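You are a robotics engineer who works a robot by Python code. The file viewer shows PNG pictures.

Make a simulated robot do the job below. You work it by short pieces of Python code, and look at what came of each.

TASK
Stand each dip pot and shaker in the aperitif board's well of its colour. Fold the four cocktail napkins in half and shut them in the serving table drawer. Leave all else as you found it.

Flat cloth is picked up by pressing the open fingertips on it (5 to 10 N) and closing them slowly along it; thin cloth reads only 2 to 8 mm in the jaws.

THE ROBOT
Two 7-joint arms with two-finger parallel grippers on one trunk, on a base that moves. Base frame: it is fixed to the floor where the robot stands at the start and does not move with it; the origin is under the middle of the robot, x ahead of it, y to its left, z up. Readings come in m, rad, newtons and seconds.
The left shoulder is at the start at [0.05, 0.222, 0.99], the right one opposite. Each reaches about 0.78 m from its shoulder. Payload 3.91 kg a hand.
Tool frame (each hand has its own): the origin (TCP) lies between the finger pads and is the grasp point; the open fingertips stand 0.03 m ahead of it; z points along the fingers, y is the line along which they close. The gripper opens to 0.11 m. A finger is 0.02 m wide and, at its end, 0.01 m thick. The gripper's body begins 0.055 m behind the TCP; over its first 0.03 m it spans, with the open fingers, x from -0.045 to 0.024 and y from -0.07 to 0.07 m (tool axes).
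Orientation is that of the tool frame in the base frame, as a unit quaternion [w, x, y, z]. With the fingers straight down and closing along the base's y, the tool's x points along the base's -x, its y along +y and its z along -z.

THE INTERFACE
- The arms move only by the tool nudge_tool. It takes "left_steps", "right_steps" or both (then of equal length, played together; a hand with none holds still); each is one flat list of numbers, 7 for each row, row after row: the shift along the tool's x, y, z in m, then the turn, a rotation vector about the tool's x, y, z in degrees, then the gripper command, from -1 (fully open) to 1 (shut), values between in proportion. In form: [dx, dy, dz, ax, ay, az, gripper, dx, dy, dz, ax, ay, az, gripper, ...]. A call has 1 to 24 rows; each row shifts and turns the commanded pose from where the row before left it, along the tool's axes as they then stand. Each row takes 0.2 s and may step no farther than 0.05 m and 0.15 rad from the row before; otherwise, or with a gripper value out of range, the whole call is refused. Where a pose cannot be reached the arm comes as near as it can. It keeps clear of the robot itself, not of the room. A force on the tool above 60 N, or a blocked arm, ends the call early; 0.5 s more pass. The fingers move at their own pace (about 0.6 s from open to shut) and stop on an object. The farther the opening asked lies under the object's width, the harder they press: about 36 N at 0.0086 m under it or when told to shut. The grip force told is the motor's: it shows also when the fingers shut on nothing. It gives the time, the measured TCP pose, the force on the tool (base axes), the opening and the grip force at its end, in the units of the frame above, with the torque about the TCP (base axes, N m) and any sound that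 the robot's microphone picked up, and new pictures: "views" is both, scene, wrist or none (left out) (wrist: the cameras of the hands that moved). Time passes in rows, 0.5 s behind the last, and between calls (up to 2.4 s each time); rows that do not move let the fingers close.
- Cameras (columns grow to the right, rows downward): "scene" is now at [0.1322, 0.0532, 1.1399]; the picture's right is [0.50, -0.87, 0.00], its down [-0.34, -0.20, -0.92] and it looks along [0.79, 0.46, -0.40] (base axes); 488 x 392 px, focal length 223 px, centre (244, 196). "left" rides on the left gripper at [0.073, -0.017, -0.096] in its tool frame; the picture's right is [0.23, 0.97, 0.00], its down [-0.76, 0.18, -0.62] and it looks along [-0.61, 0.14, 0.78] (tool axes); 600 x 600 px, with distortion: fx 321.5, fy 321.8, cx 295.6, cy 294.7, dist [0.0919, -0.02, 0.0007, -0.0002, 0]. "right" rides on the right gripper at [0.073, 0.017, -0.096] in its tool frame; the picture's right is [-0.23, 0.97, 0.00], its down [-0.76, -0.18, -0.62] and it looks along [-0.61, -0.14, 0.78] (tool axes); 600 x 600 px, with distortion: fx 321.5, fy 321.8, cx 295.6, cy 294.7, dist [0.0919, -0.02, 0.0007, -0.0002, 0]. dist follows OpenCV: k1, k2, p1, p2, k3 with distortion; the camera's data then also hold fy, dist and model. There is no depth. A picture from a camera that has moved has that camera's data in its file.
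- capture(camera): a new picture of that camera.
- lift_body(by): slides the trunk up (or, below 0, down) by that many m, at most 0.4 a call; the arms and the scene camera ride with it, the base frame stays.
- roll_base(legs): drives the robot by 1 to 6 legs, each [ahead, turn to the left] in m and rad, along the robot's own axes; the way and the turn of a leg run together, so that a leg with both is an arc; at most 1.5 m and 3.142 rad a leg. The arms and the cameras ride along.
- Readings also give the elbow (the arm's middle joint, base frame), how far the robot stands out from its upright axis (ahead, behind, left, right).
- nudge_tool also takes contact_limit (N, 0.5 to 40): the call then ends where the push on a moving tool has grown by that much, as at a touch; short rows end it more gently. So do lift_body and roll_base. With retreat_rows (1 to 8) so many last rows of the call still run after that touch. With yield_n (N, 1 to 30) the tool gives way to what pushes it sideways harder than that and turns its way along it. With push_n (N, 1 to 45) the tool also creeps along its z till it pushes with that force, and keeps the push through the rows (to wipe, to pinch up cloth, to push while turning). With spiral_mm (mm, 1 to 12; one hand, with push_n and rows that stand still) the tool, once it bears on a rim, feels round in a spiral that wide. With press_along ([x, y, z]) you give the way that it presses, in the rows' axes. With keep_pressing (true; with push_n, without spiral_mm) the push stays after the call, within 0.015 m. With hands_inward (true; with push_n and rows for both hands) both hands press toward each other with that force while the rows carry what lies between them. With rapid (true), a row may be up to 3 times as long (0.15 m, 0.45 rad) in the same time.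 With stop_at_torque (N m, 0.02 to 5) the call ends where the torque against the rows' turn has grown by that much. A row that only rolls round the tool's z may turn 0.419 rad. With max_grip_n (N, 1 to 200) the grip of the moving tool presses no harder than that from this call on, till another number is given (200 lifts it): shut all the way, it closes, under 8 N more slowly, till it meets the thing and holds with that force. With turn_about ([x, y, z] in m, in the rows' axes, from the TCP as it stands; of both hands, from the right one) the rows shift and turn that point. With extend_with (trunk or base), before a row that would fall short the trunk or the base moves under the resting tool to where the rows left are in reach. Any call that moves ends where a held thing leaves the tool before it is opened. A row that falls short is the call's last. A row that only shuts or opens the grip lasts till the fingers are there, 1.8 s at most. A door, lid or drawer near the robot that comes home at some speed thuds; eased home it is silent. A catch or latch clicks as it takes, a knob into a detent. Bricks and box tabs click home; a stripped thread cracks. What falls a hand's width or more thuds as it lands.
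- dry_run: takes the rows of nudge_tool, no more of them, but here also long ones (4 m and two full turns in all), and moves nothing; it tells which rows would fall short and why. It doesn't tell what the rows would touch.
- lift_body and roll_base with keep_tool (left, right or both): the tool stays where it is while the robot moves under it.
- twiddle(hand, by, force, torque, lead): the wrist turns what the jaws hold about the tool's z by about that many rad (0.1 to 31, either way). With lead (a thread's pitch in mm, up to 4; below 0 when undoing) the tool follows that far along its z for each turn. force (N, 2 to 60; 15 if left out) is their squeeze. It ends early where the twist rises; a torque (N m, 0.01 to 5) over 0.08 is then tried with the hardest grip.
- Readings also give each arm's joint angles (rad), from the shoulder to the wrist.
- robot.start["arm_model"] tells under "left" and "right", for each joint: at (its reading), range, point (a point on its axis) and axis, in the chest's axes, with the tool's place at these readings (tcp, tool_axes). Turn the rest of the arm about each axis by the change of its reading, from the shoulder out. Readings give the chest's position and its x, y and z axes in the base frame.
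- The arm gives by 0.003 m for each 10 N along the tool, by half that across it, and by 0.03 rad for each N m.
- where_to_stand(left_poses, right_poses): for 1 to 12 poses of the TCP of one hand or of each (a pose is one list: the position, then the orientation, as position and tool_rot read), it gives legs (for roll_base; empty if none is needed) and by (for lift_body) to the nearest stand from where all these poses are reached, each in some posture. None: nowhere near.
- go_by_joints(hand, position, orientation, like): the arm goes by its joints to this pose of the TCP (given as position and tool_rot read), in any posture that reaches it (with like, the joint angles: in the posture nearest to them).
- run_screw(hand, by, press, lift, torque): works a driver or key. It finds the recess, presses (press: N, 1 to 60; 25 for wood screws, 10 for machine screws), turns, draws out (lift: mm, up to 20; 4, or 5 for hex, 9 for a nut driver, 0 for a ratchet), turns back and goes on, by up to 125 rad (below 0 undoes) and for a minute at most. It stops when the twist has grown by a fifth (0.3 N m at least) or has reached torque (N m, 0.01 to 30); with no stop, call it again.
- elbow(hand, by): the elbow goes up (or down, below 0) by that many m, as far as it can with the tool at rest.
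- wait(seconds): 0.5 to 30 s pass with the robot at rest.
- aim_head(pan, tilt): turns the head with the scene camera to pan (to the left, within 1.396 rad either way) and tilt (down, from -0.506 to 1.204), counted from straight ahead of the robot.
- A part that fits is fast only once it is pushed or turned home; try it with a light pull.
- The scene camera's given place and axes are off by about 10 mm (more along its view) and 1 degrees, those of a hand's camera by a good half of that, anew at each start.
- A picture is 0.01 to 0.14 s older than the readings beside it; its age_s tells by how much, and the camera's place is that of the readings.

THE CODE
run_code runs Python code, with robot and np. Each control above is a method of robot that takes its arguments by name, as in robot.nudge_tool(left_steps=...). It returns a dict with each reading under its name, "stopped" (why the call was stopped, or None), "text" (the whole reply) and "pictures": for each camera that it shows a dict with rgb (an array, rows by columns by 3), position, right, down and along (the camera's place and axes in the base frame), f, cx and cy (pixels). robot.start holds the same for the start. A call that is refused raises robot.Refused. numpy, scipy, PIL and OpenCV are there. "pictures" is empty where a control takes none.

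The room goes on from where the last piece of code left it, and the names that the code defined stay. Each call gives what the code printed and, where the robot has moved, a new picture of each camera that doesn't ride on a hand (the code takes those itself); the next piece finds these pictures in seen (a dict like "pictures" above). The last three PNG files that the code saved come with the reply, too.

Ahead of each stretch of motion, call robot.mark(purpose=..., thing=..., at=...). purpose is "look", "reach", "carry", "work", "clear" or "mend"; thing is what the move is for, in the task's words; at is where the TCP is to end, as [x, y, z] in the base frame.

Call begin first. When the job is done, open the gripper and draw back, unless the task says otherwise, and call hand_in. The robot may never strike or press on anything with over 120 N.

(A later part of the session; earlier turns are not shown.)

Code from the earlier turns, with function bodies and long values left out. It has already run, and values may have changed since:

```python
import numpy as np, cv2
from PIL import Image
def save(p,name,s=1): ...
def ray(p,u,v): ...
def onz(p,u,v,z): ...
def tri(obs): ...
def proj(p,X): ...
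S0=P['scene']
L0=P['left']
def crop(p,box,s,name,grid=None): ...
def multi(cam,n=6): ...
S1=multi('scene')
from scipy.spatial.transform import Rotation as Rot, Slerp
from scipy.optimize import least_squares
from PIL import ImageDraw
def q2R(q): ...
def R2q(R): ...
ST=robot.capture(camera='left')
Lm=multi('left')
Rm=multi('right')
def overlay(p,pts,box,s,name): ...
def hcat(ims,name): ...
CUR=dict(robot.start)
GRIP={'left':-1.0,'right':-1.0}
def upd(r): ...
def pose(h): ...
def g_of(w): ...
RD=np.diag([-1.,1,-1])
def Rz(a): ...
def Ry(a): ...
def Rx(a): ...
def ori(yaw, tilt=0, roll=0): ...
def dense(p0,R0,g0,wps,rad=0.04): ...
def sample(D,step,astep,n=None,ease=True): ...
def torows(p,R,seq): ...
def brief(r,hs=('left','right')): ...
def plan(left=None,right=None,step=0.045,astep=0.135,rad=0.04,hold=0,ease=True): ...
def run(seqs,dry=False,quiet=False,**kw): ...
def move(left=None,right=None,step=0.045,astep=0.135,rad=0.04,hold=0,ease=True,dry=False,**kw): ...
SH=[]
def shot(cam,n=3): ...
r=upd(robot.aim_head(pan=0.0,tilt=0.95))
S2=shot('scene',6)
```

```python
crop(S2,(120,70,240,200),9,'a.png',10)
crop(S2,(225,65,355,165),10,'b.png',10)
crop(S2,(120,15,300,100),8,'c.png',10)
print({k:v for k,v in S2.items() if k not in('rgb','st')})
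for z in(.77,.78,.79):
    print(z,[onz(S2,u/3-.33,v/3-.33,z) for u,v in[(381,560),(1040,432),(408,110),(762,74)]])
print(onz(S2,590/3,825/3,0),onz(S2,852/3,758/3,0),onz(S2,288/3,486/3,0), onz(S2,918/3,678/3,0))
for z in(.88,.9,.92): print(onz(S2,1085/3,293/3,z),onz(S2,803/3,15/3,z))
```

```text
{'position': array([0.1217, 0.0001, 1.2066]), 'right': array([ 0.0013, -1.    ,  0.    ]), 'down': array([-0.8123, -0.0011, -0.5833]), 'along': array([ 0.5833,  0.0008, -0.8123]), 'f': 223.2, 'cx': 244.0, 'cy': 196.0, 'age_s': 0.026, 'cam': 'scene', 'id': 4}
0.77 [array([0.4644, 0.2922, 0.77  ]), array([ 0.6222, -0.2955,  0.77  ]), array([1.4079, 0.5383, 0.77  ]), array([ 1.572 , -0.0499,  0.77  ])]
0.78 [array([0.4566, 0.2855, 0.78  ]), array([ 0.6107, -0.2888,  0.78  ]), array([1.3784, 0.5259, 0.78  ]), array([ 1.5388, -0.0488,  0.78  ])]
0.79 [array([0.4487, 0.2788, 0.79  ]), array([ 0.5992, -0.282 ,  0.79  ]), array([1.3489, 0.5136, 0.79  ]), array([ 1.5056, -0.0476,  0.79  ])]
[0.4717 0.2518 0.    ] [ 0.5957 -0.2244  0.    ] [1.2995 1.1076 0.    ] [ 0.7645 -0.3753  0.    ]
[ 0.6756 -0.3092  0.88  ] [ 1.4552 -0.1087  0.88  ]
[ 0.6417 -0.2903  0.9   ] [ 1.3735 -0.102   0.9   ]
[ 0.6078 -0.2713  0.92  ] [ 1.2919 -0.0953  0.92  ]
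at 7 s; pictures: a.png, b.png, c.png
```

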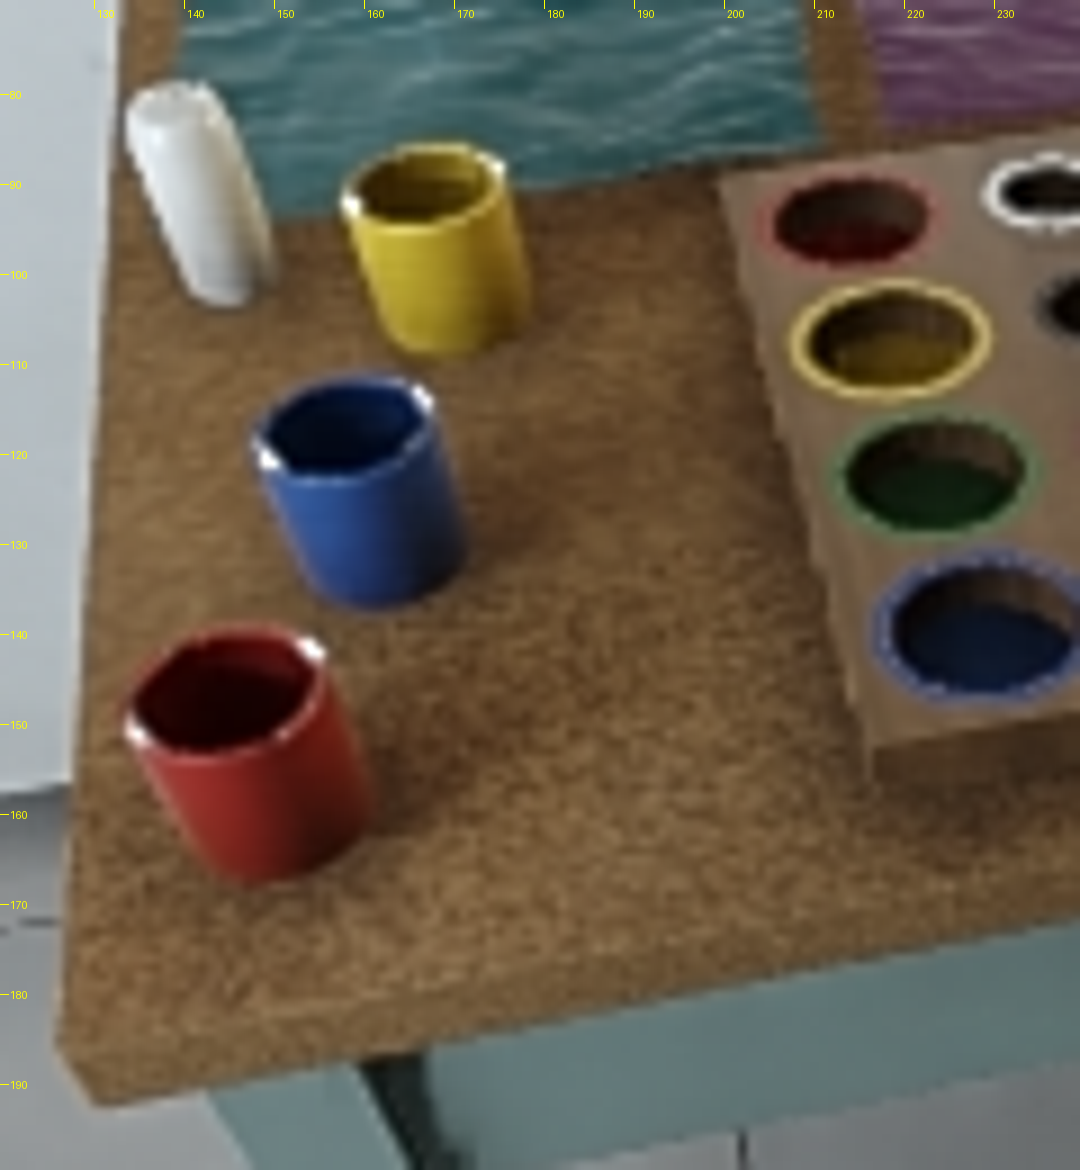

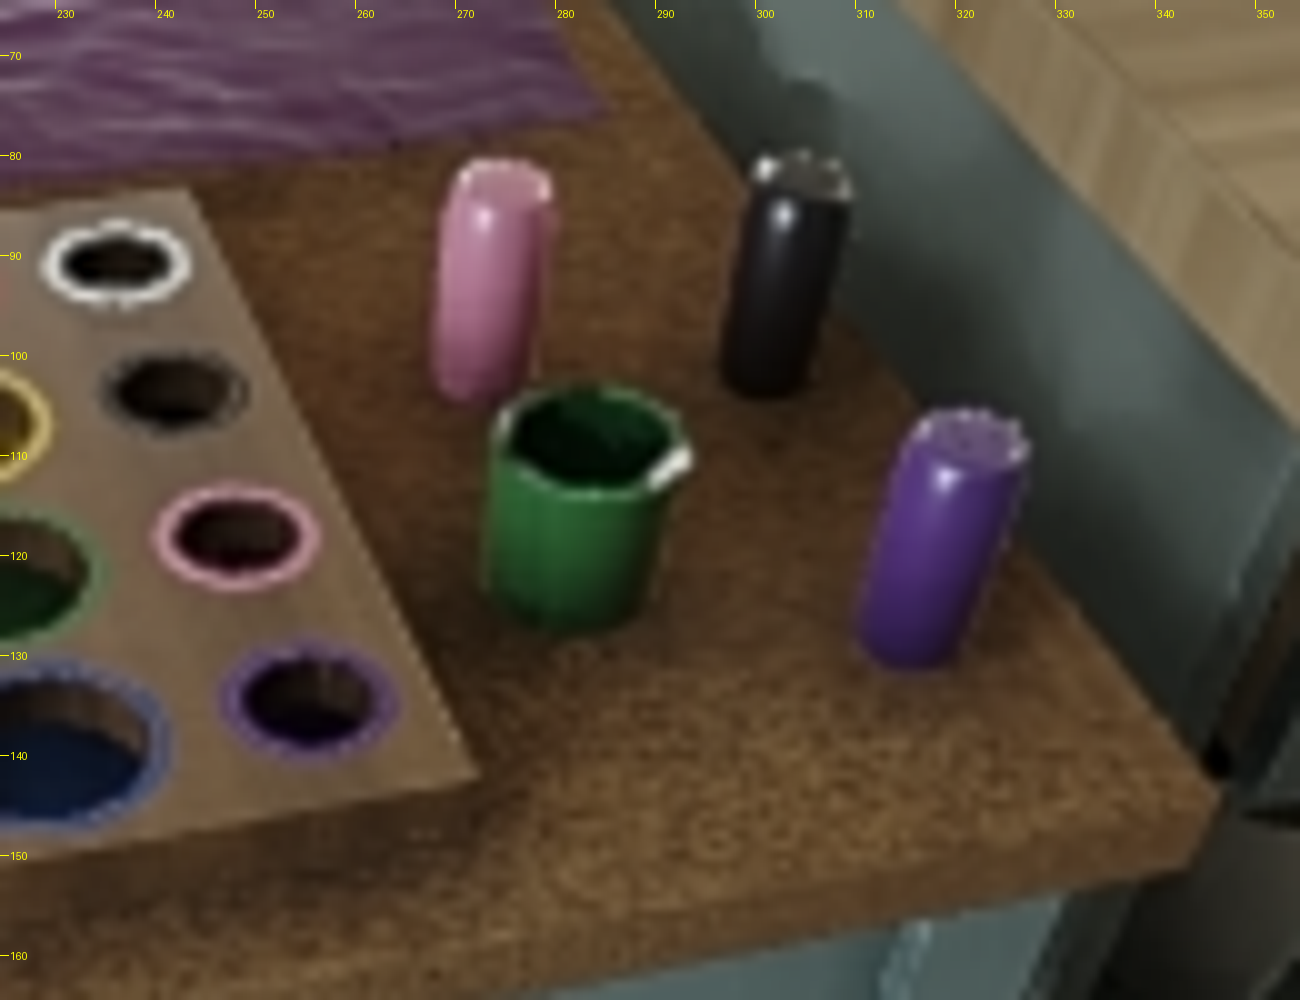

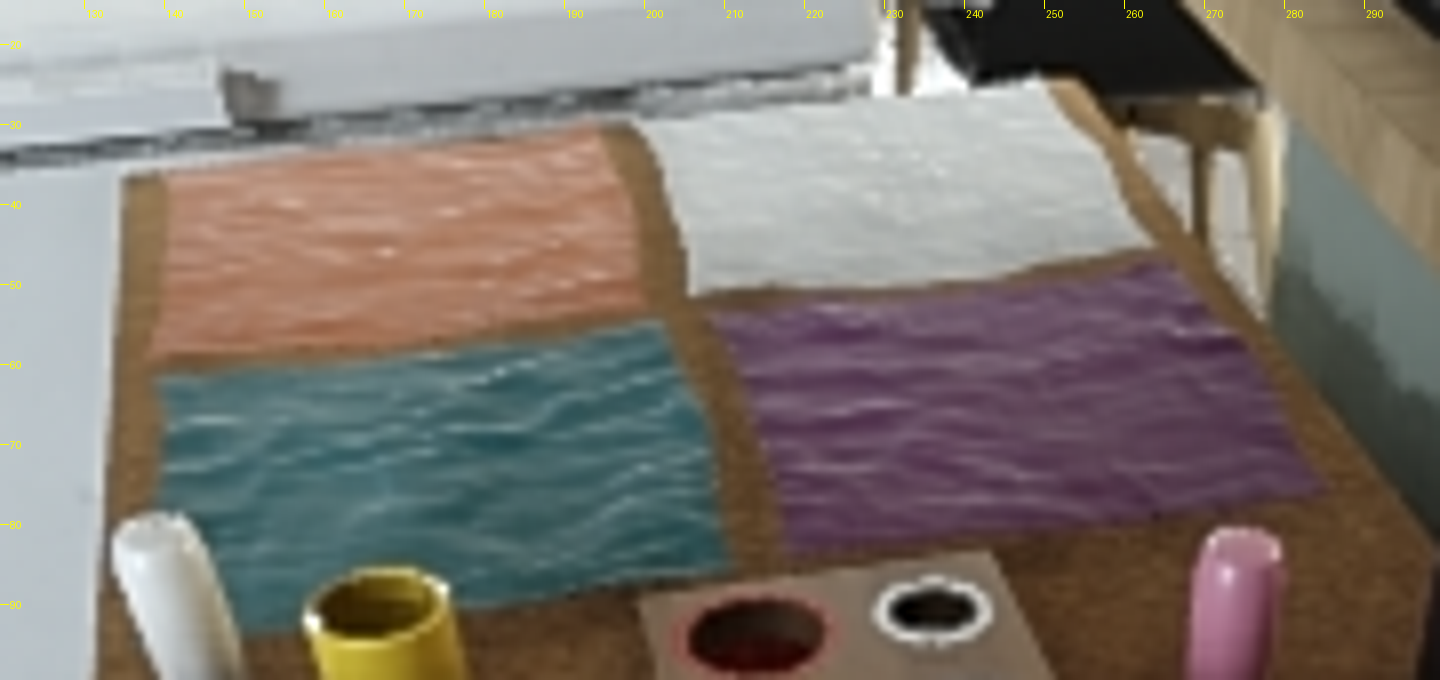

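```python
ZT=0.78
wl={'red':(214.2,94),'yellow':(218.5,107.2),'green':(223.3,122.2),'blue':(228.8,139.2),'white':(236.2,90.8),'black':(241.9,103.5),'pink':(248.1,118),'purple':(255.3,134.5)}
for k,v in wl.items(): print(k,onz(S2,*v,0.81))
tops={'red':(144.5,146.6),'yellow':(166.8,90.3),'green':(283.6,108.3),'blue':(157.7,117.3),'white':(138.3,81.3),'black':(304.6,82),'pink':(274.7,82.8),'purple':(321,108.3)}
for k,v in tops.items(): print(k,onz(S2,*v,0.835 if k in('red','yellow','green','blue') else 0.855))
for k,v in {'red':(149,161),'blue':(161.6,131),'yellow':(169.5,104),'green':(281.3,122.3),'purple':(315,128),'pink':(272.6,102),'black':(301,101.5),'white':(144.5,101)}.items(): print('base',k,onz(S2,*v,0.78))
AM=robot.start['arm_model']
def fk(h,q):
    m=AM[h]; R=np.eye(3); t=np.zeros(3); pts=[]
    for i in range(7):
        a=np.array(m['axis'][i]);a=a/np.linalg.norm(a); p=np.array(m['point'][i]); Ri=Rot.from_rotvec(a*(q[i]-m['at'][i])).as_matrix()
        pts.append(R@p+t); t=t+R@(p-Ri@p); R=R@Ri
    return R@np.array(m['tcp'])+t, R@np.array(m['tool_axes']).T, np.array(pts)
p,R,pts=fk('right',CUR['right_joint angles']); print(p+CUR['chest position'],CUR['right_position'],R,pose('right')[1],CUR['chest axes'])
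def ik(h,p,R,q0,chest=None,yaw=None):
    c=np.array(CUR['chest position'] if chest is None else chest); C=np.array(CUR['chest axes']).T if yaw is None else Rz(yaw)
    pl=C.T@(np.array(p)-c); Rl=C.T@R; rg=np.array(AM[h]['range']); q0=np.clip(q0,rg[:,0]+.06,rg[:,1]-.06)
    def f(q):
        a,A,_=fk(h,q); return np.r_[(a-pl)*10,Rot.from_matrix(A.T@Rl).as_rotvec()*3,(q-q0)*0.02]
    s=least_squares(f,q0,bounds=(rg[:,0]+.05,rg[:,1]-.05),max_nfev=60)
    e=f(s.x); return s.x,np.linalg.norm(e[:3])/10,np.linalg.norm(e[3:6])/3,fk(h,s.x)[2]@C.T+c
```

```text
red [0.8152 0.0981 0.81  ]
yellow [0.7412 0.079  0.81  ]
green [0.6671 0.0602 0.81  ]
blue [0.5936 0.0414 0.81  ]
white [0.8347 0.0269 0.81  ]
black [0.7611 0.0075 0.81  ]
pink [ 0.6869 -0.0111  0.81  ]
purple [ 0.613 -0.03   0.81 ]
red [0.5364 0.2431 0.835 ]
yellow [0.7924 0.2408 0.835 ]
green [ 0.697  -0.1122  0.835 ]
blue [0.6541 0.2377 0.835 ]
white [0.8078 0.3259 0.855 ]
black [ 0.8042 -0.1846  0.855 ]
pink [ 0.7994 -0.0926  0.855 ]
purple [ 0.6661 -0.2072  0.855 ]
base red [0.542  0.2526 0.78  ]
base blue [0.6658 0.246  0.78  ]
base yellow [0.8063 0.25   0.78  ]
base green [ 0.708  -0.1141  0.78  ]
base purple [ 0.6805 -0.213   0.78  ]
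base pink [ 0.8185 -0.0954  0.78  ]
base black [ 0.8216 -0.1916  0.78  ]
base white [0.8239 0.3382 0.78  ]
[ 0.4205 -0.3305  0.9701] [0.4205, -0.3303, 0.9698] [[-0.9824 -0.0834  0.1674]
 [-0.0815  0.9965  0.0175]
 [-0.1683  0.0035 -0.9857]] [[-0.9825 -0.0824  0.1668]
 [-0.0808  0.9966  0.0168]
 [-0.1676  0.0031 -0.9858]] [[1.0, 0.0, 0.0], [0.0, 1.0, 0.0], [0.0, 0.0, 1.0]]
at 7 s; pictures: none, as the robot has not moved
```

```python
print(tri([(S0,409,156),(S1,263.7,122.3),(S2,267.5,5)]))
print(tri([(S0,227.3,265.5),(S1,100.3,272.7),(S2,125.7,185.3),(Lm,161,162)]))
Rm2=shot('right');Lm2=shot('left')
save(Rm2,'r.png',1.5);save(Lm2,'l.png',1.5)
```

```text
(array([ 1.3778, -0.0997,  0.9024]), [np.float64(0.005622080472050311), np.float64(0.003837527043595224), np.float64(0.003835089910794669)])
(array([0.4539, 0.2858, 0.7887]), [np.float64(0.009496727730614406), np.float64(0.003967753985000947), np.float64(0.00234800693006547), np.float64(0.010972913257133916)])
at 7 s; pictures: r.png, l.png
```

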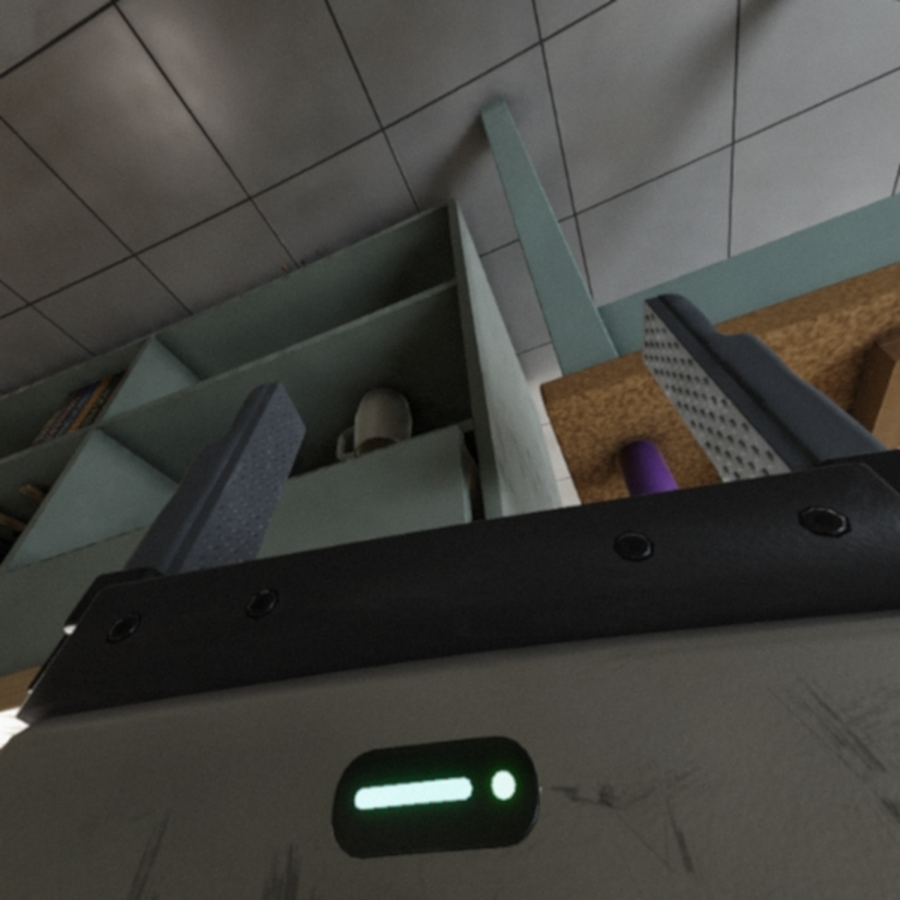

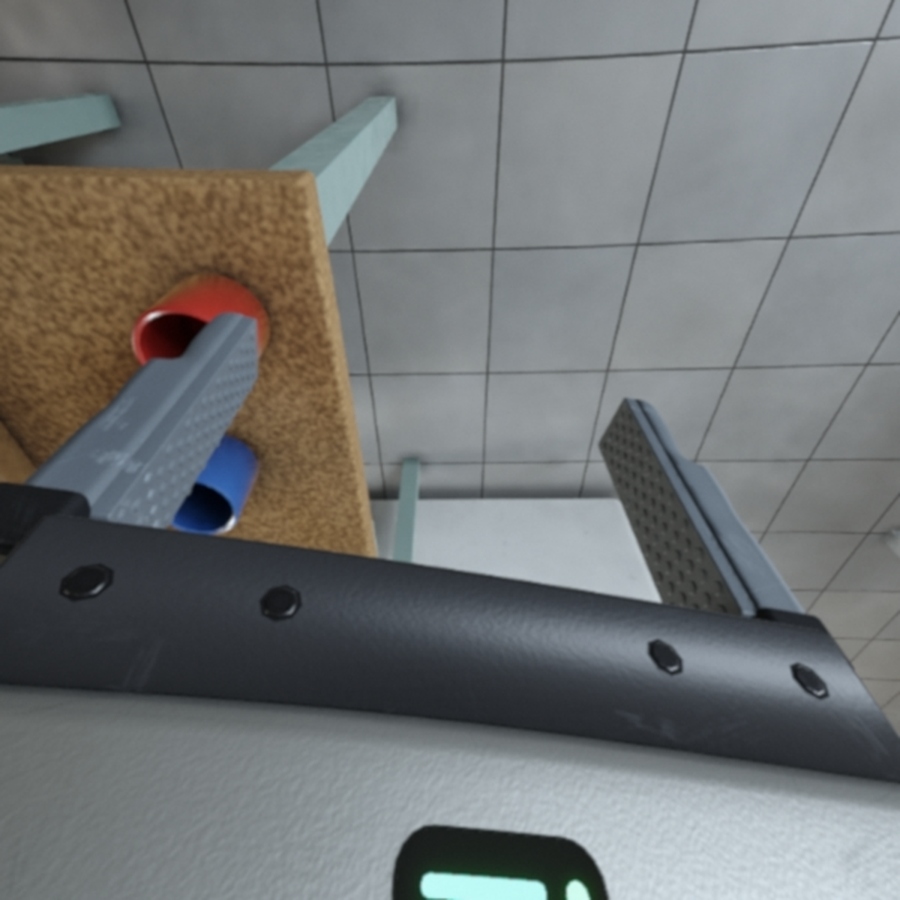

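```python
robot.mark(purpose='reach',thing='dip pots and shakers',at=[0.674,0.36,0.975])
r=upd(robot.roll_base(legs=[[0.22,0.0]])); brief(r); print(r['robot x, y, heading'],r['chest position'],r['chest axes'])
S3=shot('scene',6);L3=shot('left');R3=shot('right')
save(S3,'s.png',3);save(L3,'l.png',1.5);save(R3,'r.png',1.5)
```

```text
t 8.5 stopped: None
  left [0.6667, 0.3643, 0.9753] F [2.0, -1.2, 1.8] open 0.1099 gf 0.0 elbow [0.402, 0.451, 1.244] q [-0.717, 2.246, 0.524, 1.632, 2.066, -1.264, 0.387]
  right [0.639, -0.3255, 0.9699] F [1.3, 0.3, -1.6] open 0.1099 gf 0.0 elbow [0.378, -0.498, 1.106] q [1.497, 1.269, -1.319, 1.965, -1.618, 1.6, -2.536]
[0.2133, 0.0041, 0.011] [0.2161, 0.0007, 1.1088] [[1.0, 0.0091, -0.0003], [-0.0091, 1.0, 0.0], [0.0003, 0.0, 1.0]]
at 9 s; pictures: scene, s.png, l.png, r.png
```

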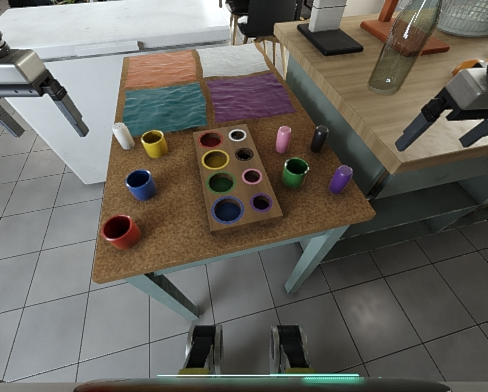

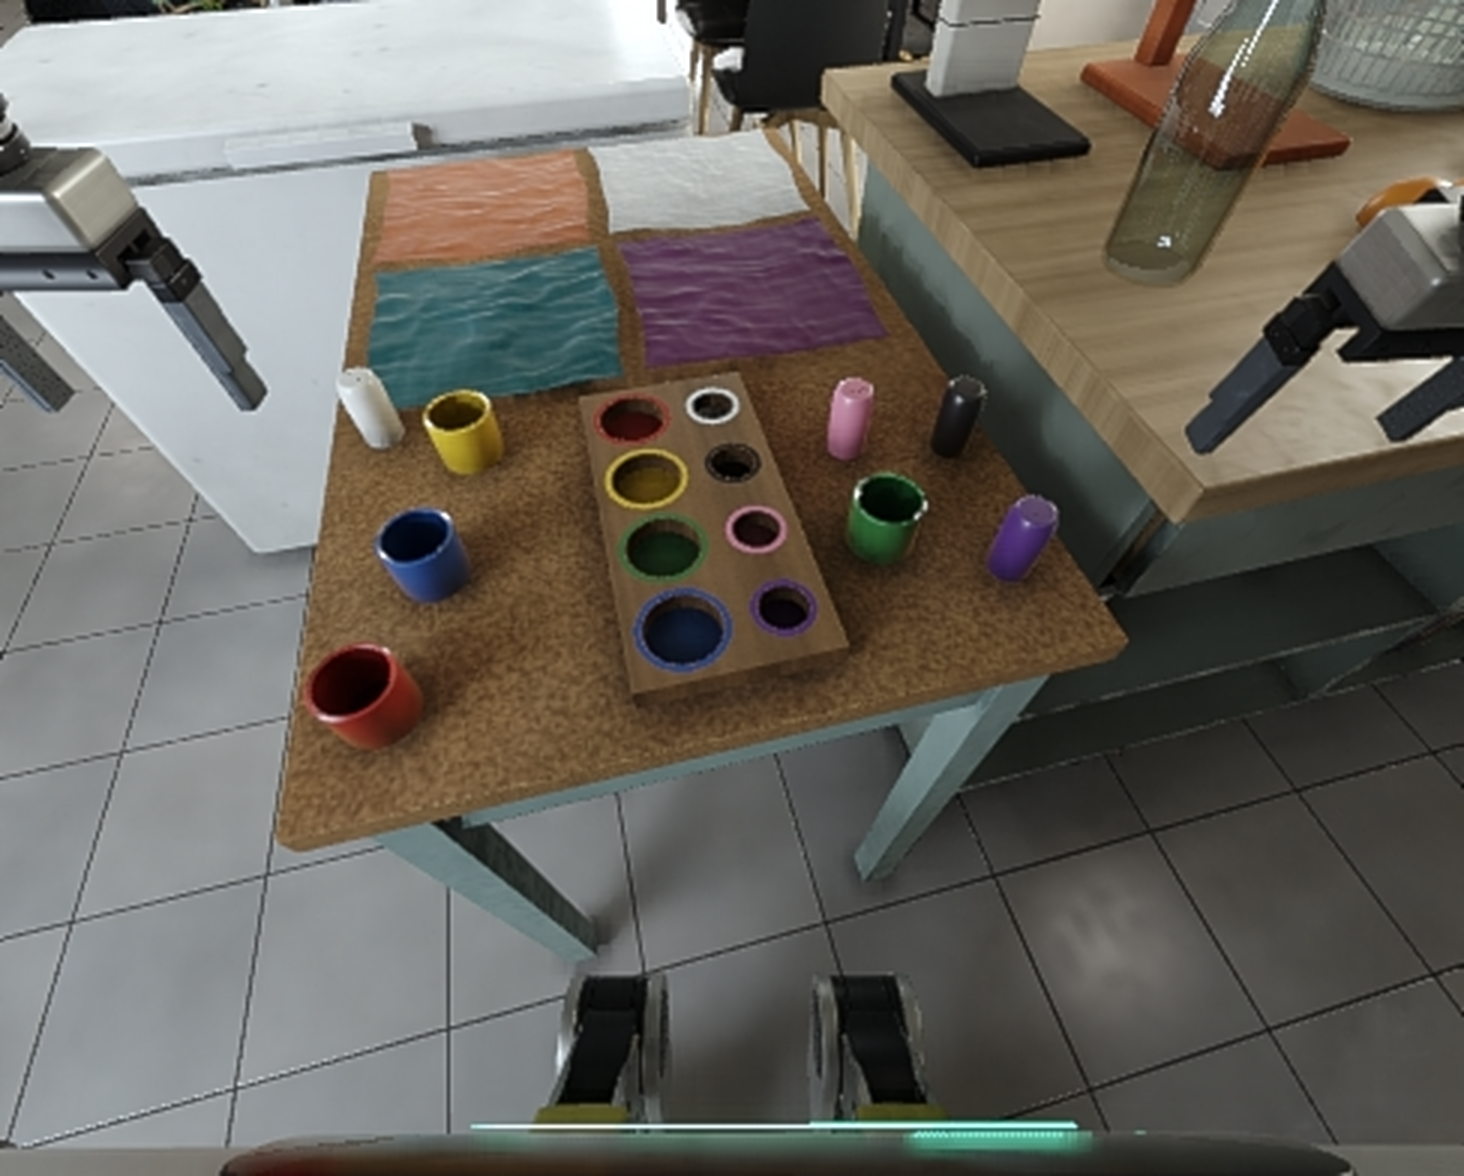

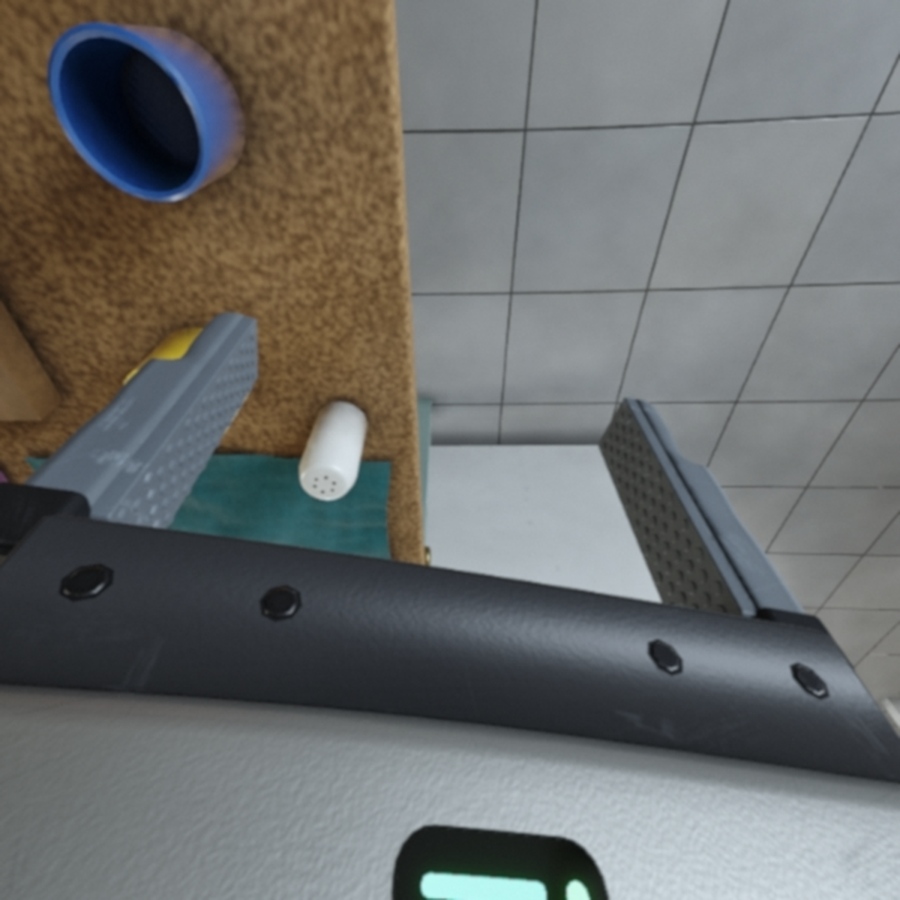

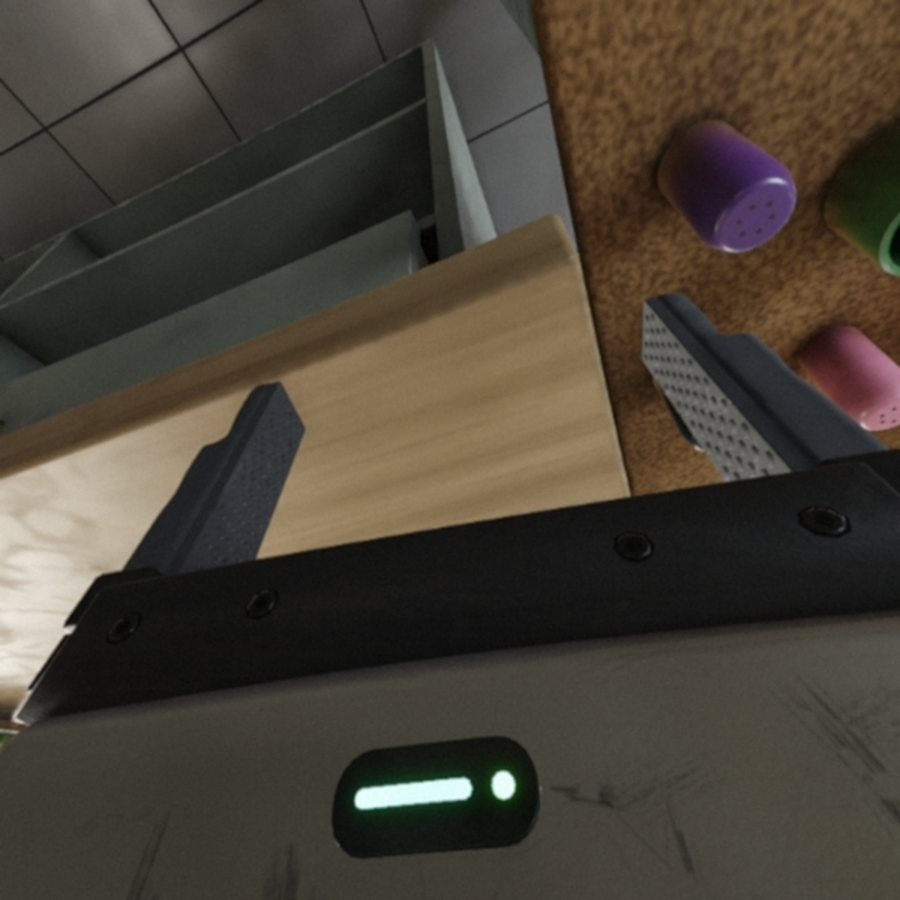

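```python
from scipy import ndimage as ndi
CAL={c:np.zeros(6) for c in('scene','left','right')}
def cor(p,cal=None,ex=None):
    c=(CAL if cal is None else cal)[p['cam']]
    B=np.array([p['right'],p['down'],p['along']]).T; U,_,Vt=np.linalg.svd(B); B=U@Vt
    B2=B@Rot.from_rotvec(c[3:]).as_matrix(); o=np.array(p['position'])+B@c[:3]
    if ex is not None:
        B2=Rot.from_rotvec(ex[3:]).as_matrix()@B2; o=o+ex[:3]
    q=dict(p); q.update(position=o,right=B2[:,0],down=B2[:,1],along=B2[:,2]); return q
def rays(p,uv):
    uv=np.atleast_2d(uv).astype(float)
    if 'dist' in p:
        K=np.array([[p['f'],0,p['cx']],[0,p['fy'],p['cy']],[0,0,1]]); xy=cv2.undistortPoints(uv[:,None],K,np.array(p['dist']))[:,0]
    else: xy=(uv-[p['cx'],p['cy']])/p['f']
    return np.array(p['along'])+xy[:,:1]*np.array(p['right'])+xy[:,1:]*np.array(p['down'])
def onzs(p,uv,z):
    d=rays(p,uv);o=np.array(p['position']); return o+d*((z-o[2])/d[:,2])[:,None]
def selfmask(p):
    H,W=p['rgb'].shape[:2]; m=np.ones((H,W),np.uint8)
    if p['cam']=='scene': return m
    h=p['cam'];T=np.array(p['st'][h+'_position']);R=q2R(p['st'][h+'_tool_rot']);w=p['st'][h+'_opening']/2;q=cor(p)
    for s in(-1,1):
        for ys,zs in(((w-.002,w+.012),(.033,-.05)),((w-.002,w+.02),(.008,-.05))):
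            pts=np.array([[x,s*y,z] for x in(-.013,.013) for y in ys for z in zs]); cv2.fillConvexPoly(m,cv2.convexHull(proj(q,T+pts@R.T).astype(np.int32)),0)
    poly=[(0,315),(60,322),(60,338),(300,368),(600,402),(600,600),(0,600)] if h=='left' else [(0,395),(60,374),(300,338),(540,300),(600,295),(600,600),(0,600)]
    cv2.fillPoly(m,[np.array(poly,np.int32)],0); return m
def ortho(p,z,box,res=0.001,mask=True,F=None):
    # box=(x0,x1,y0,y1); picture: up = +x, left = +y
    xs=np.arange(box[1],box[0],-res);ys=np.arange(box[3],box[2],-res)
    X,Y=np.meshgrid(xs,ys,indexing='ij');Q=np.stack([X.ravel(),Y.ravel(),np.full(X.size,z)],1)
    if F is not None: Q=Q@F[1].T+F[0]
    q=cor(p); D=Q-q['position']; zz=D@q['along']; ok=(zz>0.02)&(np.linalg.norm(D,axis=1)<zz*1.8)
    uv=proj(q,Q); uv[~ok]=-100; uv=uv.reshape(*X.shape,2).astype(np.float32)
    im=cv2.remap(p['rgb'],uv[...,0],uv[...,1],cv2.INTER_CUBIC); m=cv2.remap(selfmask(p),uv[...,0],uv[...,1],cv2.INTER_NEAREST)
    if mask: im=im*m[...,None]
    return im,m,uv
ZT=0.785
box=(0.42,1.0,-0.32,0.42)
ims=[Image.fromarray(ortho(p,ZT,box,0.0015)[0]) for p in(S2,S3,Lm2,L3,Rm2,R3)]
o=Image.new('RGB',(ims[0].width*3,ims[0].height*2))
for i,m in enumerate(ims): o.paste(m,((i//2)*m.width,(i%2)*m.height))
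o.save('a.png')
print([(p['id'],p['cam']) for p in SH])
```

```text
[(0, 'left'), (1, 'right'), (2, 'scene'), (3, 'scene'), (4, 'scene'), (5, 'right'), (6, 'left'), (7, 'scene'), (8, 'left'), (9, 'right')]
at 9 s; pictures: a.png
```

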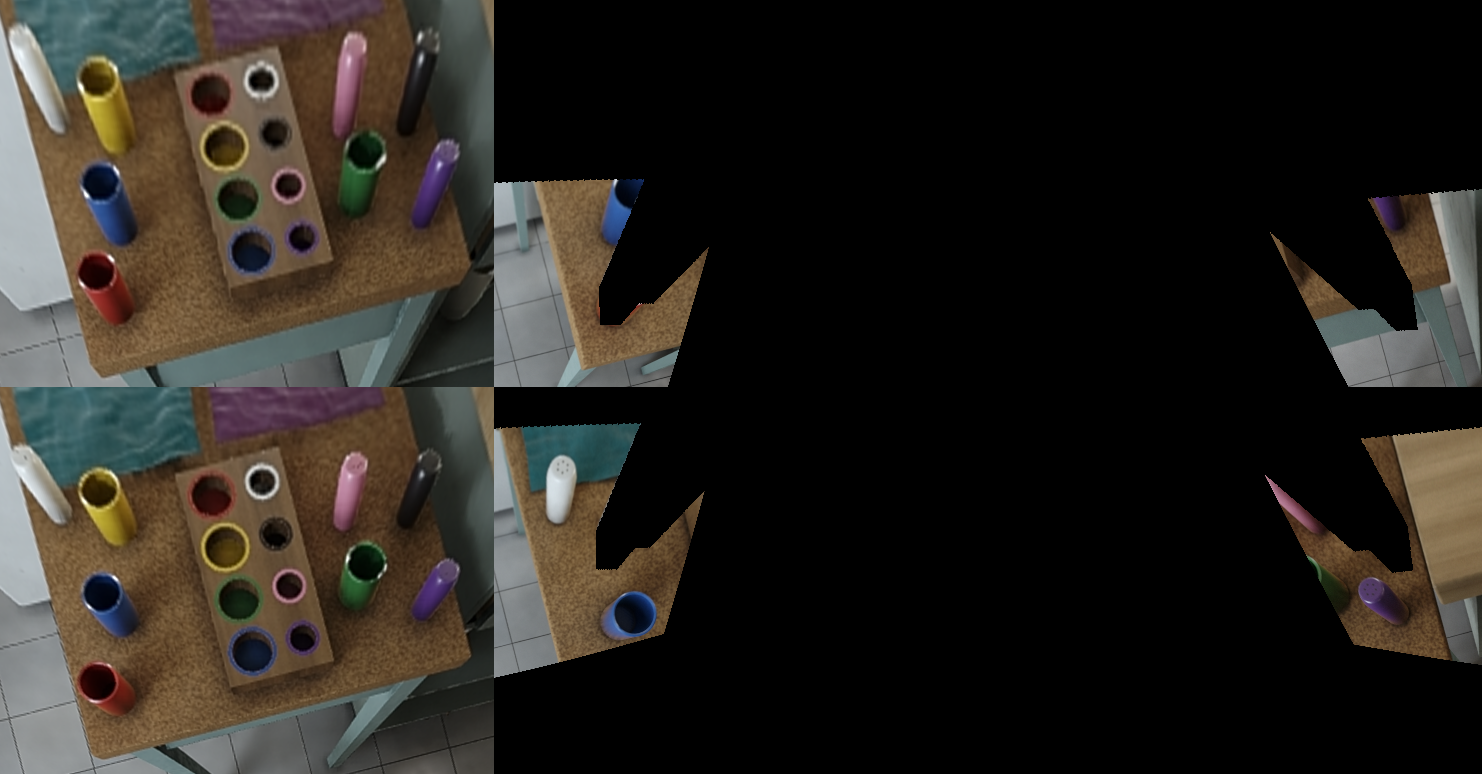

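```python
robot.mark(purpose='reach',thing='yellow dip pot (left hand) and green dip pot (right hand)',at=[0.803,0.25,0.84])
wl_=[([0.755,0.25,0.955],ori(5,15),g_of(0.08))]; wr_=[([0.675,-0.113,0.96],ori(14,8),g_of(0.08))]
r=move(left=wl_,right=wr_,dry=True)
r=move(left=wl_,right=wr_)
S4=shot('scene',6);L4=shot('left');R4=shot('right')
save(L4,'l.png',1.5);save(R4,'r.png',1.5)
```

```text
7 rows every row is in reach
t 10.5 stopped: None
  left [0.7558, 0.2499, 0.9549] F [1.7, -0.4, 1.4] open 0.079 gf 0.1 elbow [0.476, 0.386, 1.242] q [-0.955, 2.527, 0.721, 1.562, 1.911, -0.977, 0.798]
  right [0.6758, -0.1127, 0.96] F [0.7, -0.6, -0.7] open 0.079 gf 0.1 elbow [0.525, -0.374, 1.102] q [1.529, 0.613, -1.388, 1.789, -1.682, 1.655, -2.218]
  > left joints allow a turn about the tool's z of: [3.84, -2.094]
  > right joints allow a turn about the tool's z of: [5.236, -0.698]
   left 7 rows; err mm [ 0.8 -0.1 -0.1] deg 0.21
   right 7 rows; err mm [0.8 0.3 0. ] deg 0.23
at 11 s; pictures: scene, l.png, r.png
```

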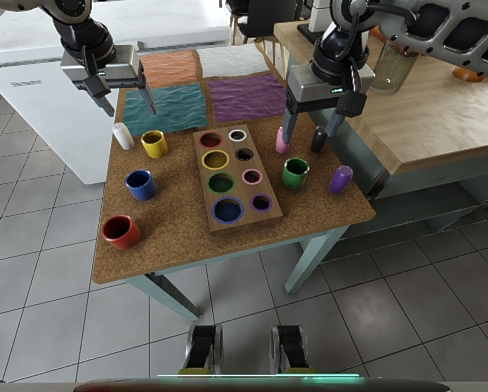

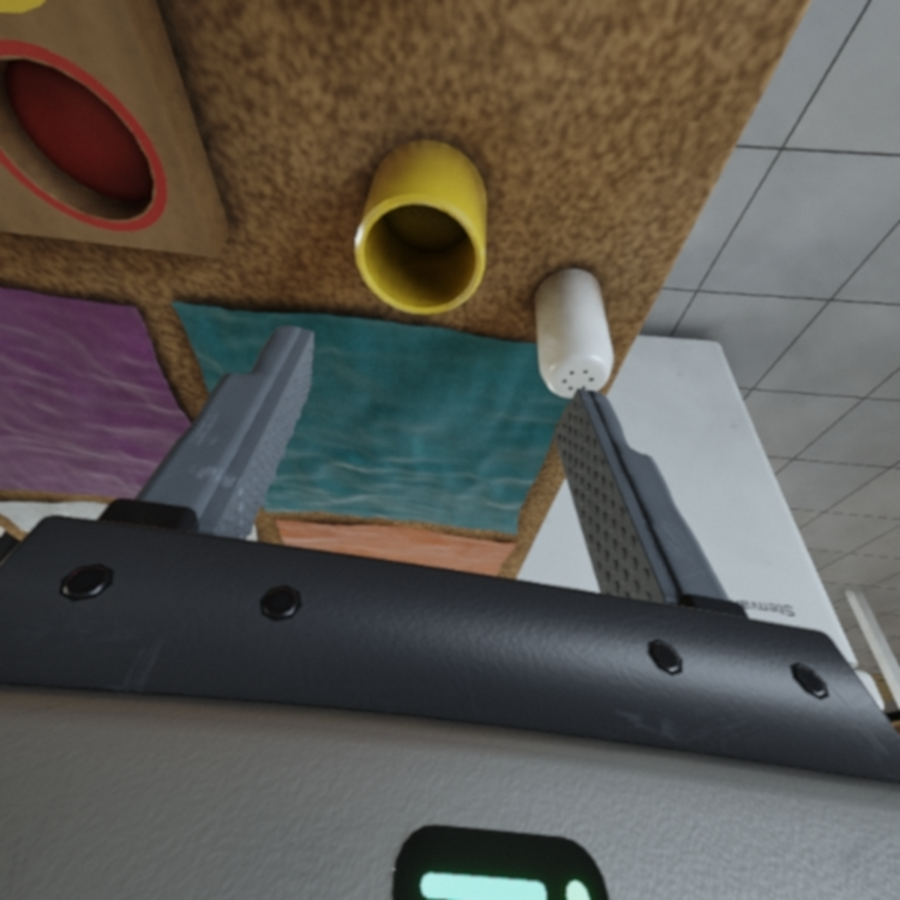

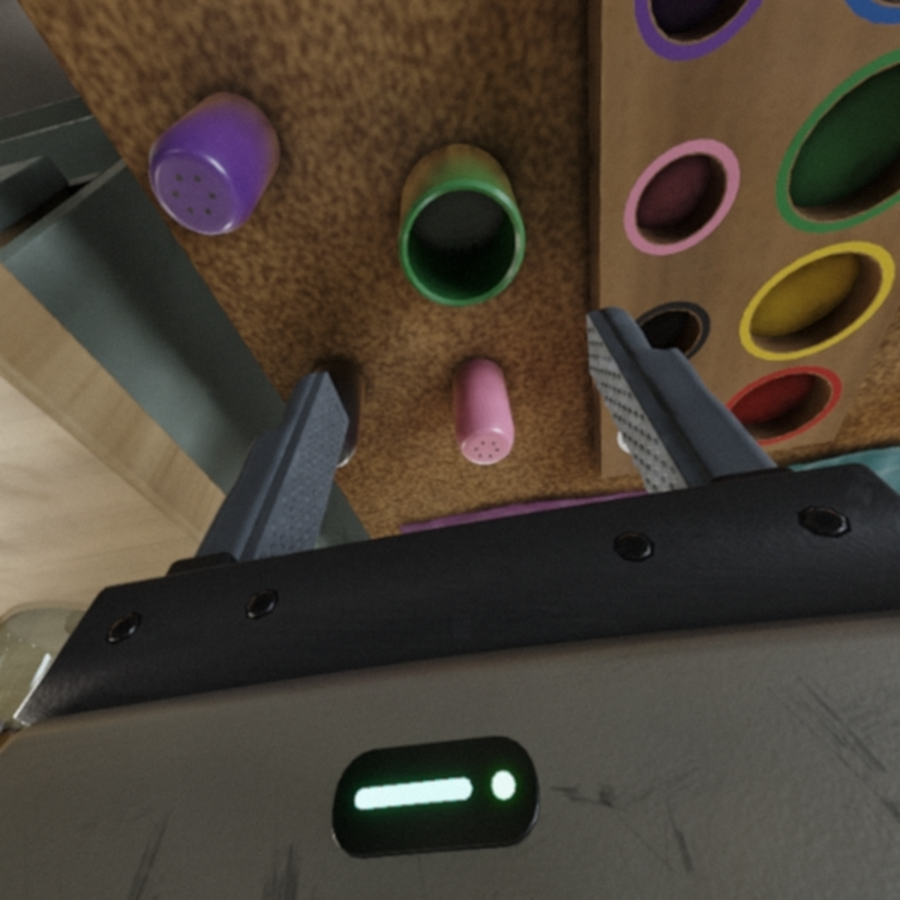

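```python
def hp(im,m,s1,s2):
    g=im.astype(np.float32).mean(2); m=m.astype(np.float32)
    f=lambda s: cv2.GaussianBlur(g*m,(0,0),s)/(cv2.GaussianBlur(m,(0,0),s)+1e-6)
    a,b=f(s1),f(s2); return ((a-b)/(b+5)*m).astype(np.float32)
def bil(A,r,c): return np.array([ndi.map_coordinates(A[...,k],[[r],[c]],order=1)[0] for k in range(2)])
def matchpair(Oa,Ob,w=20,s=25,stride=20,thr=.6):
    (ha,ma,ua),(hb,mb,ub)=Oa,Ob; out=[]; H,W=ha.shape
    for r in range(w+s,H-w-s,stride):
        for c in range(w+s,W-w-s,stride):
            if not ma[r-w:r+w+1,c-w:c+w+1].all() or mb[r-w:r+w+1,c-w:c+w+1].mean()<.9: continue
            res=cv2.matchTemplate(hb[r-w-s:r+w+s+1,c-w-s:c+w+s+1],ha[r-w:r+w+1,c-w:c+w+1],cv2.TM_CCOEFF_NORMED)
            _,mx,_,(j,i)=cv2.minMaxLoc(res)
            if mx<thr or not(0<i<2*s and 0<j<2*s): continue
            r2=res.copy(); r2[max(0,i-5):i+6,max(0,j-5):j+6]=-1
            if r2.max()>mx*.8: continue
            di=.5*(res[i-1,j]-res[i+1,j])/(res[i-1,j]-2*mx+res[i+1,j]);dj=.5*(res[i,j-1]-res[i,j+1])/(res[i,j-1]-2*mx+res[i,j+1])
            out.append(np.r_[ua[r,c],bil(ub,r+i-s+di,c+j-s+dj)])
    return np.array(out)
C0=np.array([0.4566,0.2855]);TH=14.5
def tuv(X):
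    d=np.atleast_2d(X)[:,:2]-C0; a=np.radians(TH); return np.stack([d@[np.cos(a),np.sin(a)],d@[-np.sin(a),np.cos(a)]],1)
def corkO(p,z,box,res=0.001):
    im,m,uv=ortho(p,z,box,res)
    xs=np.arange(box[1],box[0],-res);ys=np.arange(box[3],box[2],-res);X,Y=np.meshgrid(xs,ys,indexing='ij')
    t=tuv(np.stack([X.ravel(),Y.ravel()],1)).reshape(*X.shape,2)
    ins=(t[...,0]>.012)&(t[...,0]<.94)&(t[...,1]<-.012)&(t[...,1]>-.585)
    hsv=cv2.cvtColor(cv2.GaussianBlur(im,(0,0),2),cv2.COLOR_RGB2HSV)
    ck=(hsv[...,0]>=8)&(hsv[...,0]<=21)&(hsv[...,1]>70)
    brd=(t[...,0]>.02)&(t[...,0]<.41)&(t[...,1]<-.215)&(t[...,1]>-.41)
    m=cv2.erode((m.astype(bool)&ins&ck&~brd).astype(np.uint8),np.ones((5,5)))
    return hp(im,m,1.2,7),m,uv
box=(0.42,1.0,-0.32,0.42)
def allmatch(ids,z,s=25,w=16):
    O={i:corkO(SH[i],z,box) for i in ids}; M=[]
    for a in ids:
        for b in ids:
            if a<b:
                m=matchpair(O[a],O[b],w=w,s=s,stride=14,thr=.55)
                if len(m)>=3:
                    d=onzs(cor(SH[b]),m[:,2:],z)-onzs(cor(SH[a]),m[:,:2],z); print(a,b,len(m),np.round(np.median(d,0)[:2]*1000,1),np.round(d.std(0)[:2]*1000,1)); M.append((a,b,m))
    return M
print([(p['id'],p['cam']) for p in SH])
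M=allmatch([0,4,5,6,7,8,9,11,12],0.785)
ims=[]
for p in (L4,R4):
    h=p['cam'];T,R=pose(h)
    for sy in(-1,1):
        uv=proj(p,T+np.array([[.01,sy*.0395,.03],[-.01,sy*.0395,.03]])@R.T); c=uv[0].astype(int)
        ims.append(overlay(p,uv,(c[0]-30,c[1]-15,c[0]+30,c[1]+65),6,None))
hcat(ims,'a.png')
```

```text
[(0, 'left'), (1, 'right'), (2, 'scene'), (3, 'scene'), (4, 'scene'), (5, 'right'), (6, 'left'), (7, 'scene'), (8, 'left'), (9, 'right'), (10, 'scene'), (11, 'left'), (12, 'right')]
4 6 6 [-1.2 -4.6] [0.1 0.4]
4 7 160 [-5.9 -1.3] [1.6 0.5]
4 8 14 [-6.9 -5.3] [1.2 0.9]
4 9 6 [-10.7  15.6] [0.2 0.3]
4 11 16 [-6.5 -1. ] [0.7 1.9]
4 12 36 [-10.3  11.2] [0.9 1. ]
5 9 4 [-8.6 -2.9] [0.4 0.1]
6 7 4 [-6.9  1.7] [1.3 0.6]
6 8 15 [-8.9  0.7] [0.1 0. ]
7 8 18 [-1. -4.] [0.9 1.1]
7 9 5 [-4.3 16.3] [0.1 0.1]
7 11 25 [-0.6  0.8] [0.7 2.3]
7 12 43 [-3.3 12.3] [1. 1.]
8 11 12 [-1.   7.2] [0.3 0.2]
at 11 s; pictures: a.png
```

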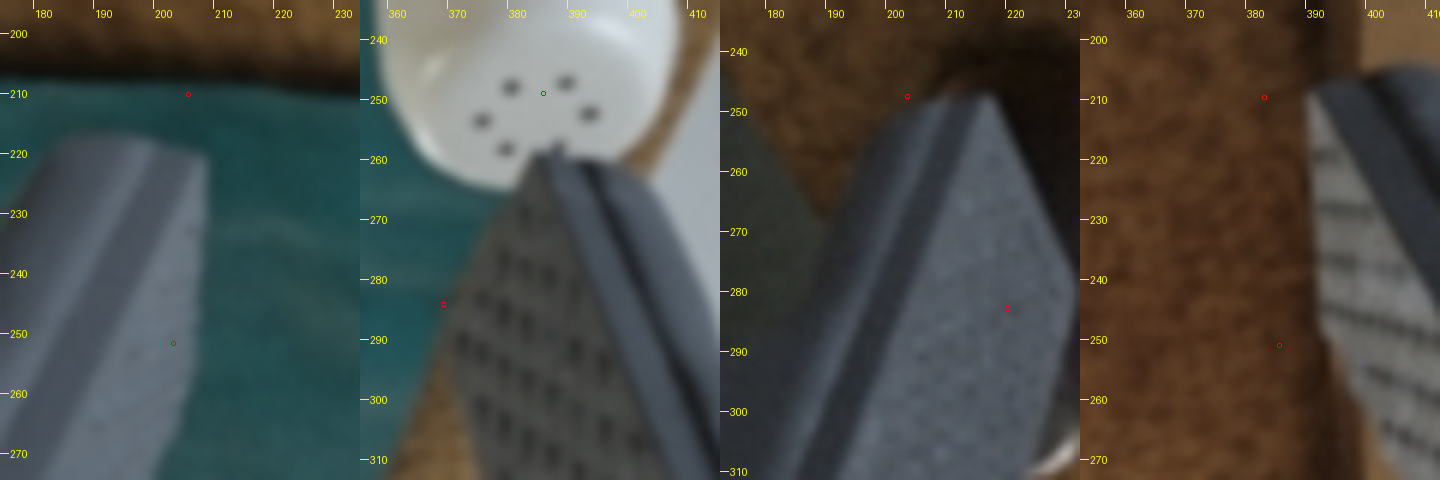

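```python
def floorO(p,box,res=0.004):
    im,m,uv=ortho(p,0,box,res)
    hsv=cv2.cvtColor(cv2.GaussianBlur(im,(0,0),2),cv2.COLOR_RGB2HSV)
    m=cv2.erode((m.astype(bool)&(hsv[...,1]<38)&(hsv[...,2]>35)).astype(np.uint8),np.ones((7,7)))
    return hp(im,m,1.2,5),m,uv,im
fb=(0.1,1.7,-1.2,1.6)
FO={i:floorO(SH[i],fb) for i in [0,1,2,3,4,5,6,7,8,9,11]}
o=Image.new('RGB',(1400,1200))
for k,i in enumerate([4,6,5,7,8,1]): o.paste(Image.fromarray(FO[i][3]*FO[i][1][...,None]),((k%2)*700,(k//2)*400))
o.save('a.png')
def crossings(O):
    h,m,uv,im=O; a=np.radians(14.5); n=14
    yy,xx=np.mgrid[-n:n+1,-n:n+1]; u=-yy*np.cos(a)-xx*np.sin(a); v=yy*np.sin(a)-xx*np.cos(a)
    k1=-np.exp(-u**2/4.5)*(np.abs(v)<n); k2=-np.exp(-v**2/4.5)*(np.abs(u)<n); k1-=k1.mean();k2-=k2.mean()
    r1=cv2.filter2D(h,-1,k1.astype(np.float32));r2=cv2.filter2D(h,-1,k2.astype(np.float32))
    sc=np.minimum(r1,r2)*cv2.erode(m,np.ones((21,21))); s2=r1+r2
    pk=np.argwhere((sc==ndi.maximum_filter(sc,41))&(sc>1.2)); out=[]
    for r,c in pk:
        if not(5<r<h.shape[0]-5 and 5<c<h.shape[1]-5): continue
        w=s2[r-2:r+3,c-2:c+3]; i,j=np.unravel_index(w.argmax(),w.shape); r+=i-2;c+=j-2
        di=.5*(s2[r-1,c]-s2[r+1,c])/(s2[r-1,c]-2*s2[r,c]+s2[r+1,c]);dj=.5*(s2[r,c-1]-s2[r,c+1])/(s2[r,c-1]-2*s2[r,c]+s2[r,c+1])
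        out.append(bil(uv,r+di,c+dj))
    return np.array(out)
CR={i:crossings(FO[i]) for i in FO}
for i in CR:
    if len(CR[i]): print(i,np.round(tuv(onzs(cor(SH[i]),CR[i],0)),3).tolist())
```

```text
0 [[0.837, -0.092], [-0.098, -0.539], [0.87, -0.131], [1.032, 0.465], [0.871, 0.168], [0.57, -0.13], [0.878, 1.074], [0.57, 0.171], [0.575, 0.773], [0.269, -0.128], [0.271, 0.172], [0.272, 0.473], [-0.032, -0.426], [0.274, 0.774], [-0.031, -0.126], [-0.029, 0.174], [-0.028, 0.474]]
1 [[0.129, -1.51], [0.482, 0.122], [0.273, -0.429], [0.177, -0.567], [0.079, -0.724], [0.096, -0.655], [-0.022, -1.031], [-0.025, -0.731], [0.17, 0.084], [-0.028, -0.431], [0.063, -0.069], [-0.165, -0.731]]
2 [[1.369, 0.679], [0.957, -0.768], [1.185, 0.77], [1.182, 0.999], [1.034, 0.626], [1.067, 0.536], [0.879, 0.469], [0.88, 0.77], [0.879, 0.911], [0.88, 1.07], [0.577, 0.468], [0.576, 0.769], [0.275, -0.135], [0.576, 1.069], [0.275, 0.167], [0.275, 0.467], [0.275, 0.767], [0.275, 1.067], [-0.028, 1.065]]
3 [[0.992, -0.532], [1.169, 0.761], [1.167, 0.89], [0.363, -1.264], [0.867, 0.759], [0.568, 0.459], [0.272, -0.441], [-0.031, -1.348], [0.269, -0.14], [-0.031, -1.045], [0.268, 0.16], [-0.031, -0.745]]
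4 [[1.466, 0.865], [1.165, 0.762], [1.054, 0.453], [1.013, 0.617], [0.865, 0.463], [0.864, 0.762], [0.432, -0.679], [0.862, 1.06], [0.142, -1.423], [0.124, -1.343], [0.565, 0.462], [0.128, -1.225], [0.27, -0.438], [0.12, -1.039], [0.564, 0.761], [-0.031, -1.342], [0.267, -0.137], [-0.032, -1.04], [0.266, 0.163], [-0.033, -0.739], [0.265, 0.462], [-0.033, -0.438], [0.263, 0.76], [-0.035, -0.138], [-0.035, 0.162], [-0.333, -0.738], [-0.036, 0.461], [-0.258, -0.139], [-0.037, 0.758], [-0.335, -0.329]]
5 [[0.573, -0.642], [0.291, -1.208], [0.133, -1.451], [0.13, -1.337], [0.273, -0.638], [0.128, -0.958], [0.268, -0.132], [0.152, -0.433], [-0.023, -1.035], [-0.027, -0.734], [0.095, -0.13], [-0.03, -0.525], [-0.029, -0.435], [-0.223, -1.034]]
6 [[1.077, 0.149], [1.018, 0.469], [0.872, 0.17], [0.879, 1.074], [0.572, 0.171], [0.575, 0.774], [0.577, 1.075], [0.271, 0.172], [0.273, 0.474], [0.129, -0.022], [-0.033, -0.425], [0.274, 0.775], [-0.031, -0.125], [-0.03, 0.174], [-0.028, 0.475]]
7 [[1.461, 0.941], [1.34, 0.866], [1.165, 0.76], [1.005, 0.614], [0.864, 0.76], [0.563, 0.759], [-0.03, -1.342], [-0.031, -1.039], [0.193, -0.059], [-0.033, -0.74], [-0.033, -0.558], [-0.033, -0.44], [-0.151, -0.891], [0.264, 0.758], [0.063, -0.084], [-0.332, -1.039], [-0.034, 0.161], [-0.173, -0.214], [-0.037, 0.459]]
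8 [[1.134, -0.327], [1.023, 0.164], [0.871, 0.17], [0.877, 0.773], [0.879, 1.075], [0.572, 0.172], [0.573, 0.472], [0.575, 0.774], [0.272, 0.173], [0.272, 0.474]]
9 [[0.27, -0.645]]
11 [[1.258, 0.855], [1.178, 0.777], [1.024, 0.471], [1.01, 0.632], [0.876, 0.474], [0.878, 0.776], [0.574, 0.475]]
at 11 s; pictures: a.png
```

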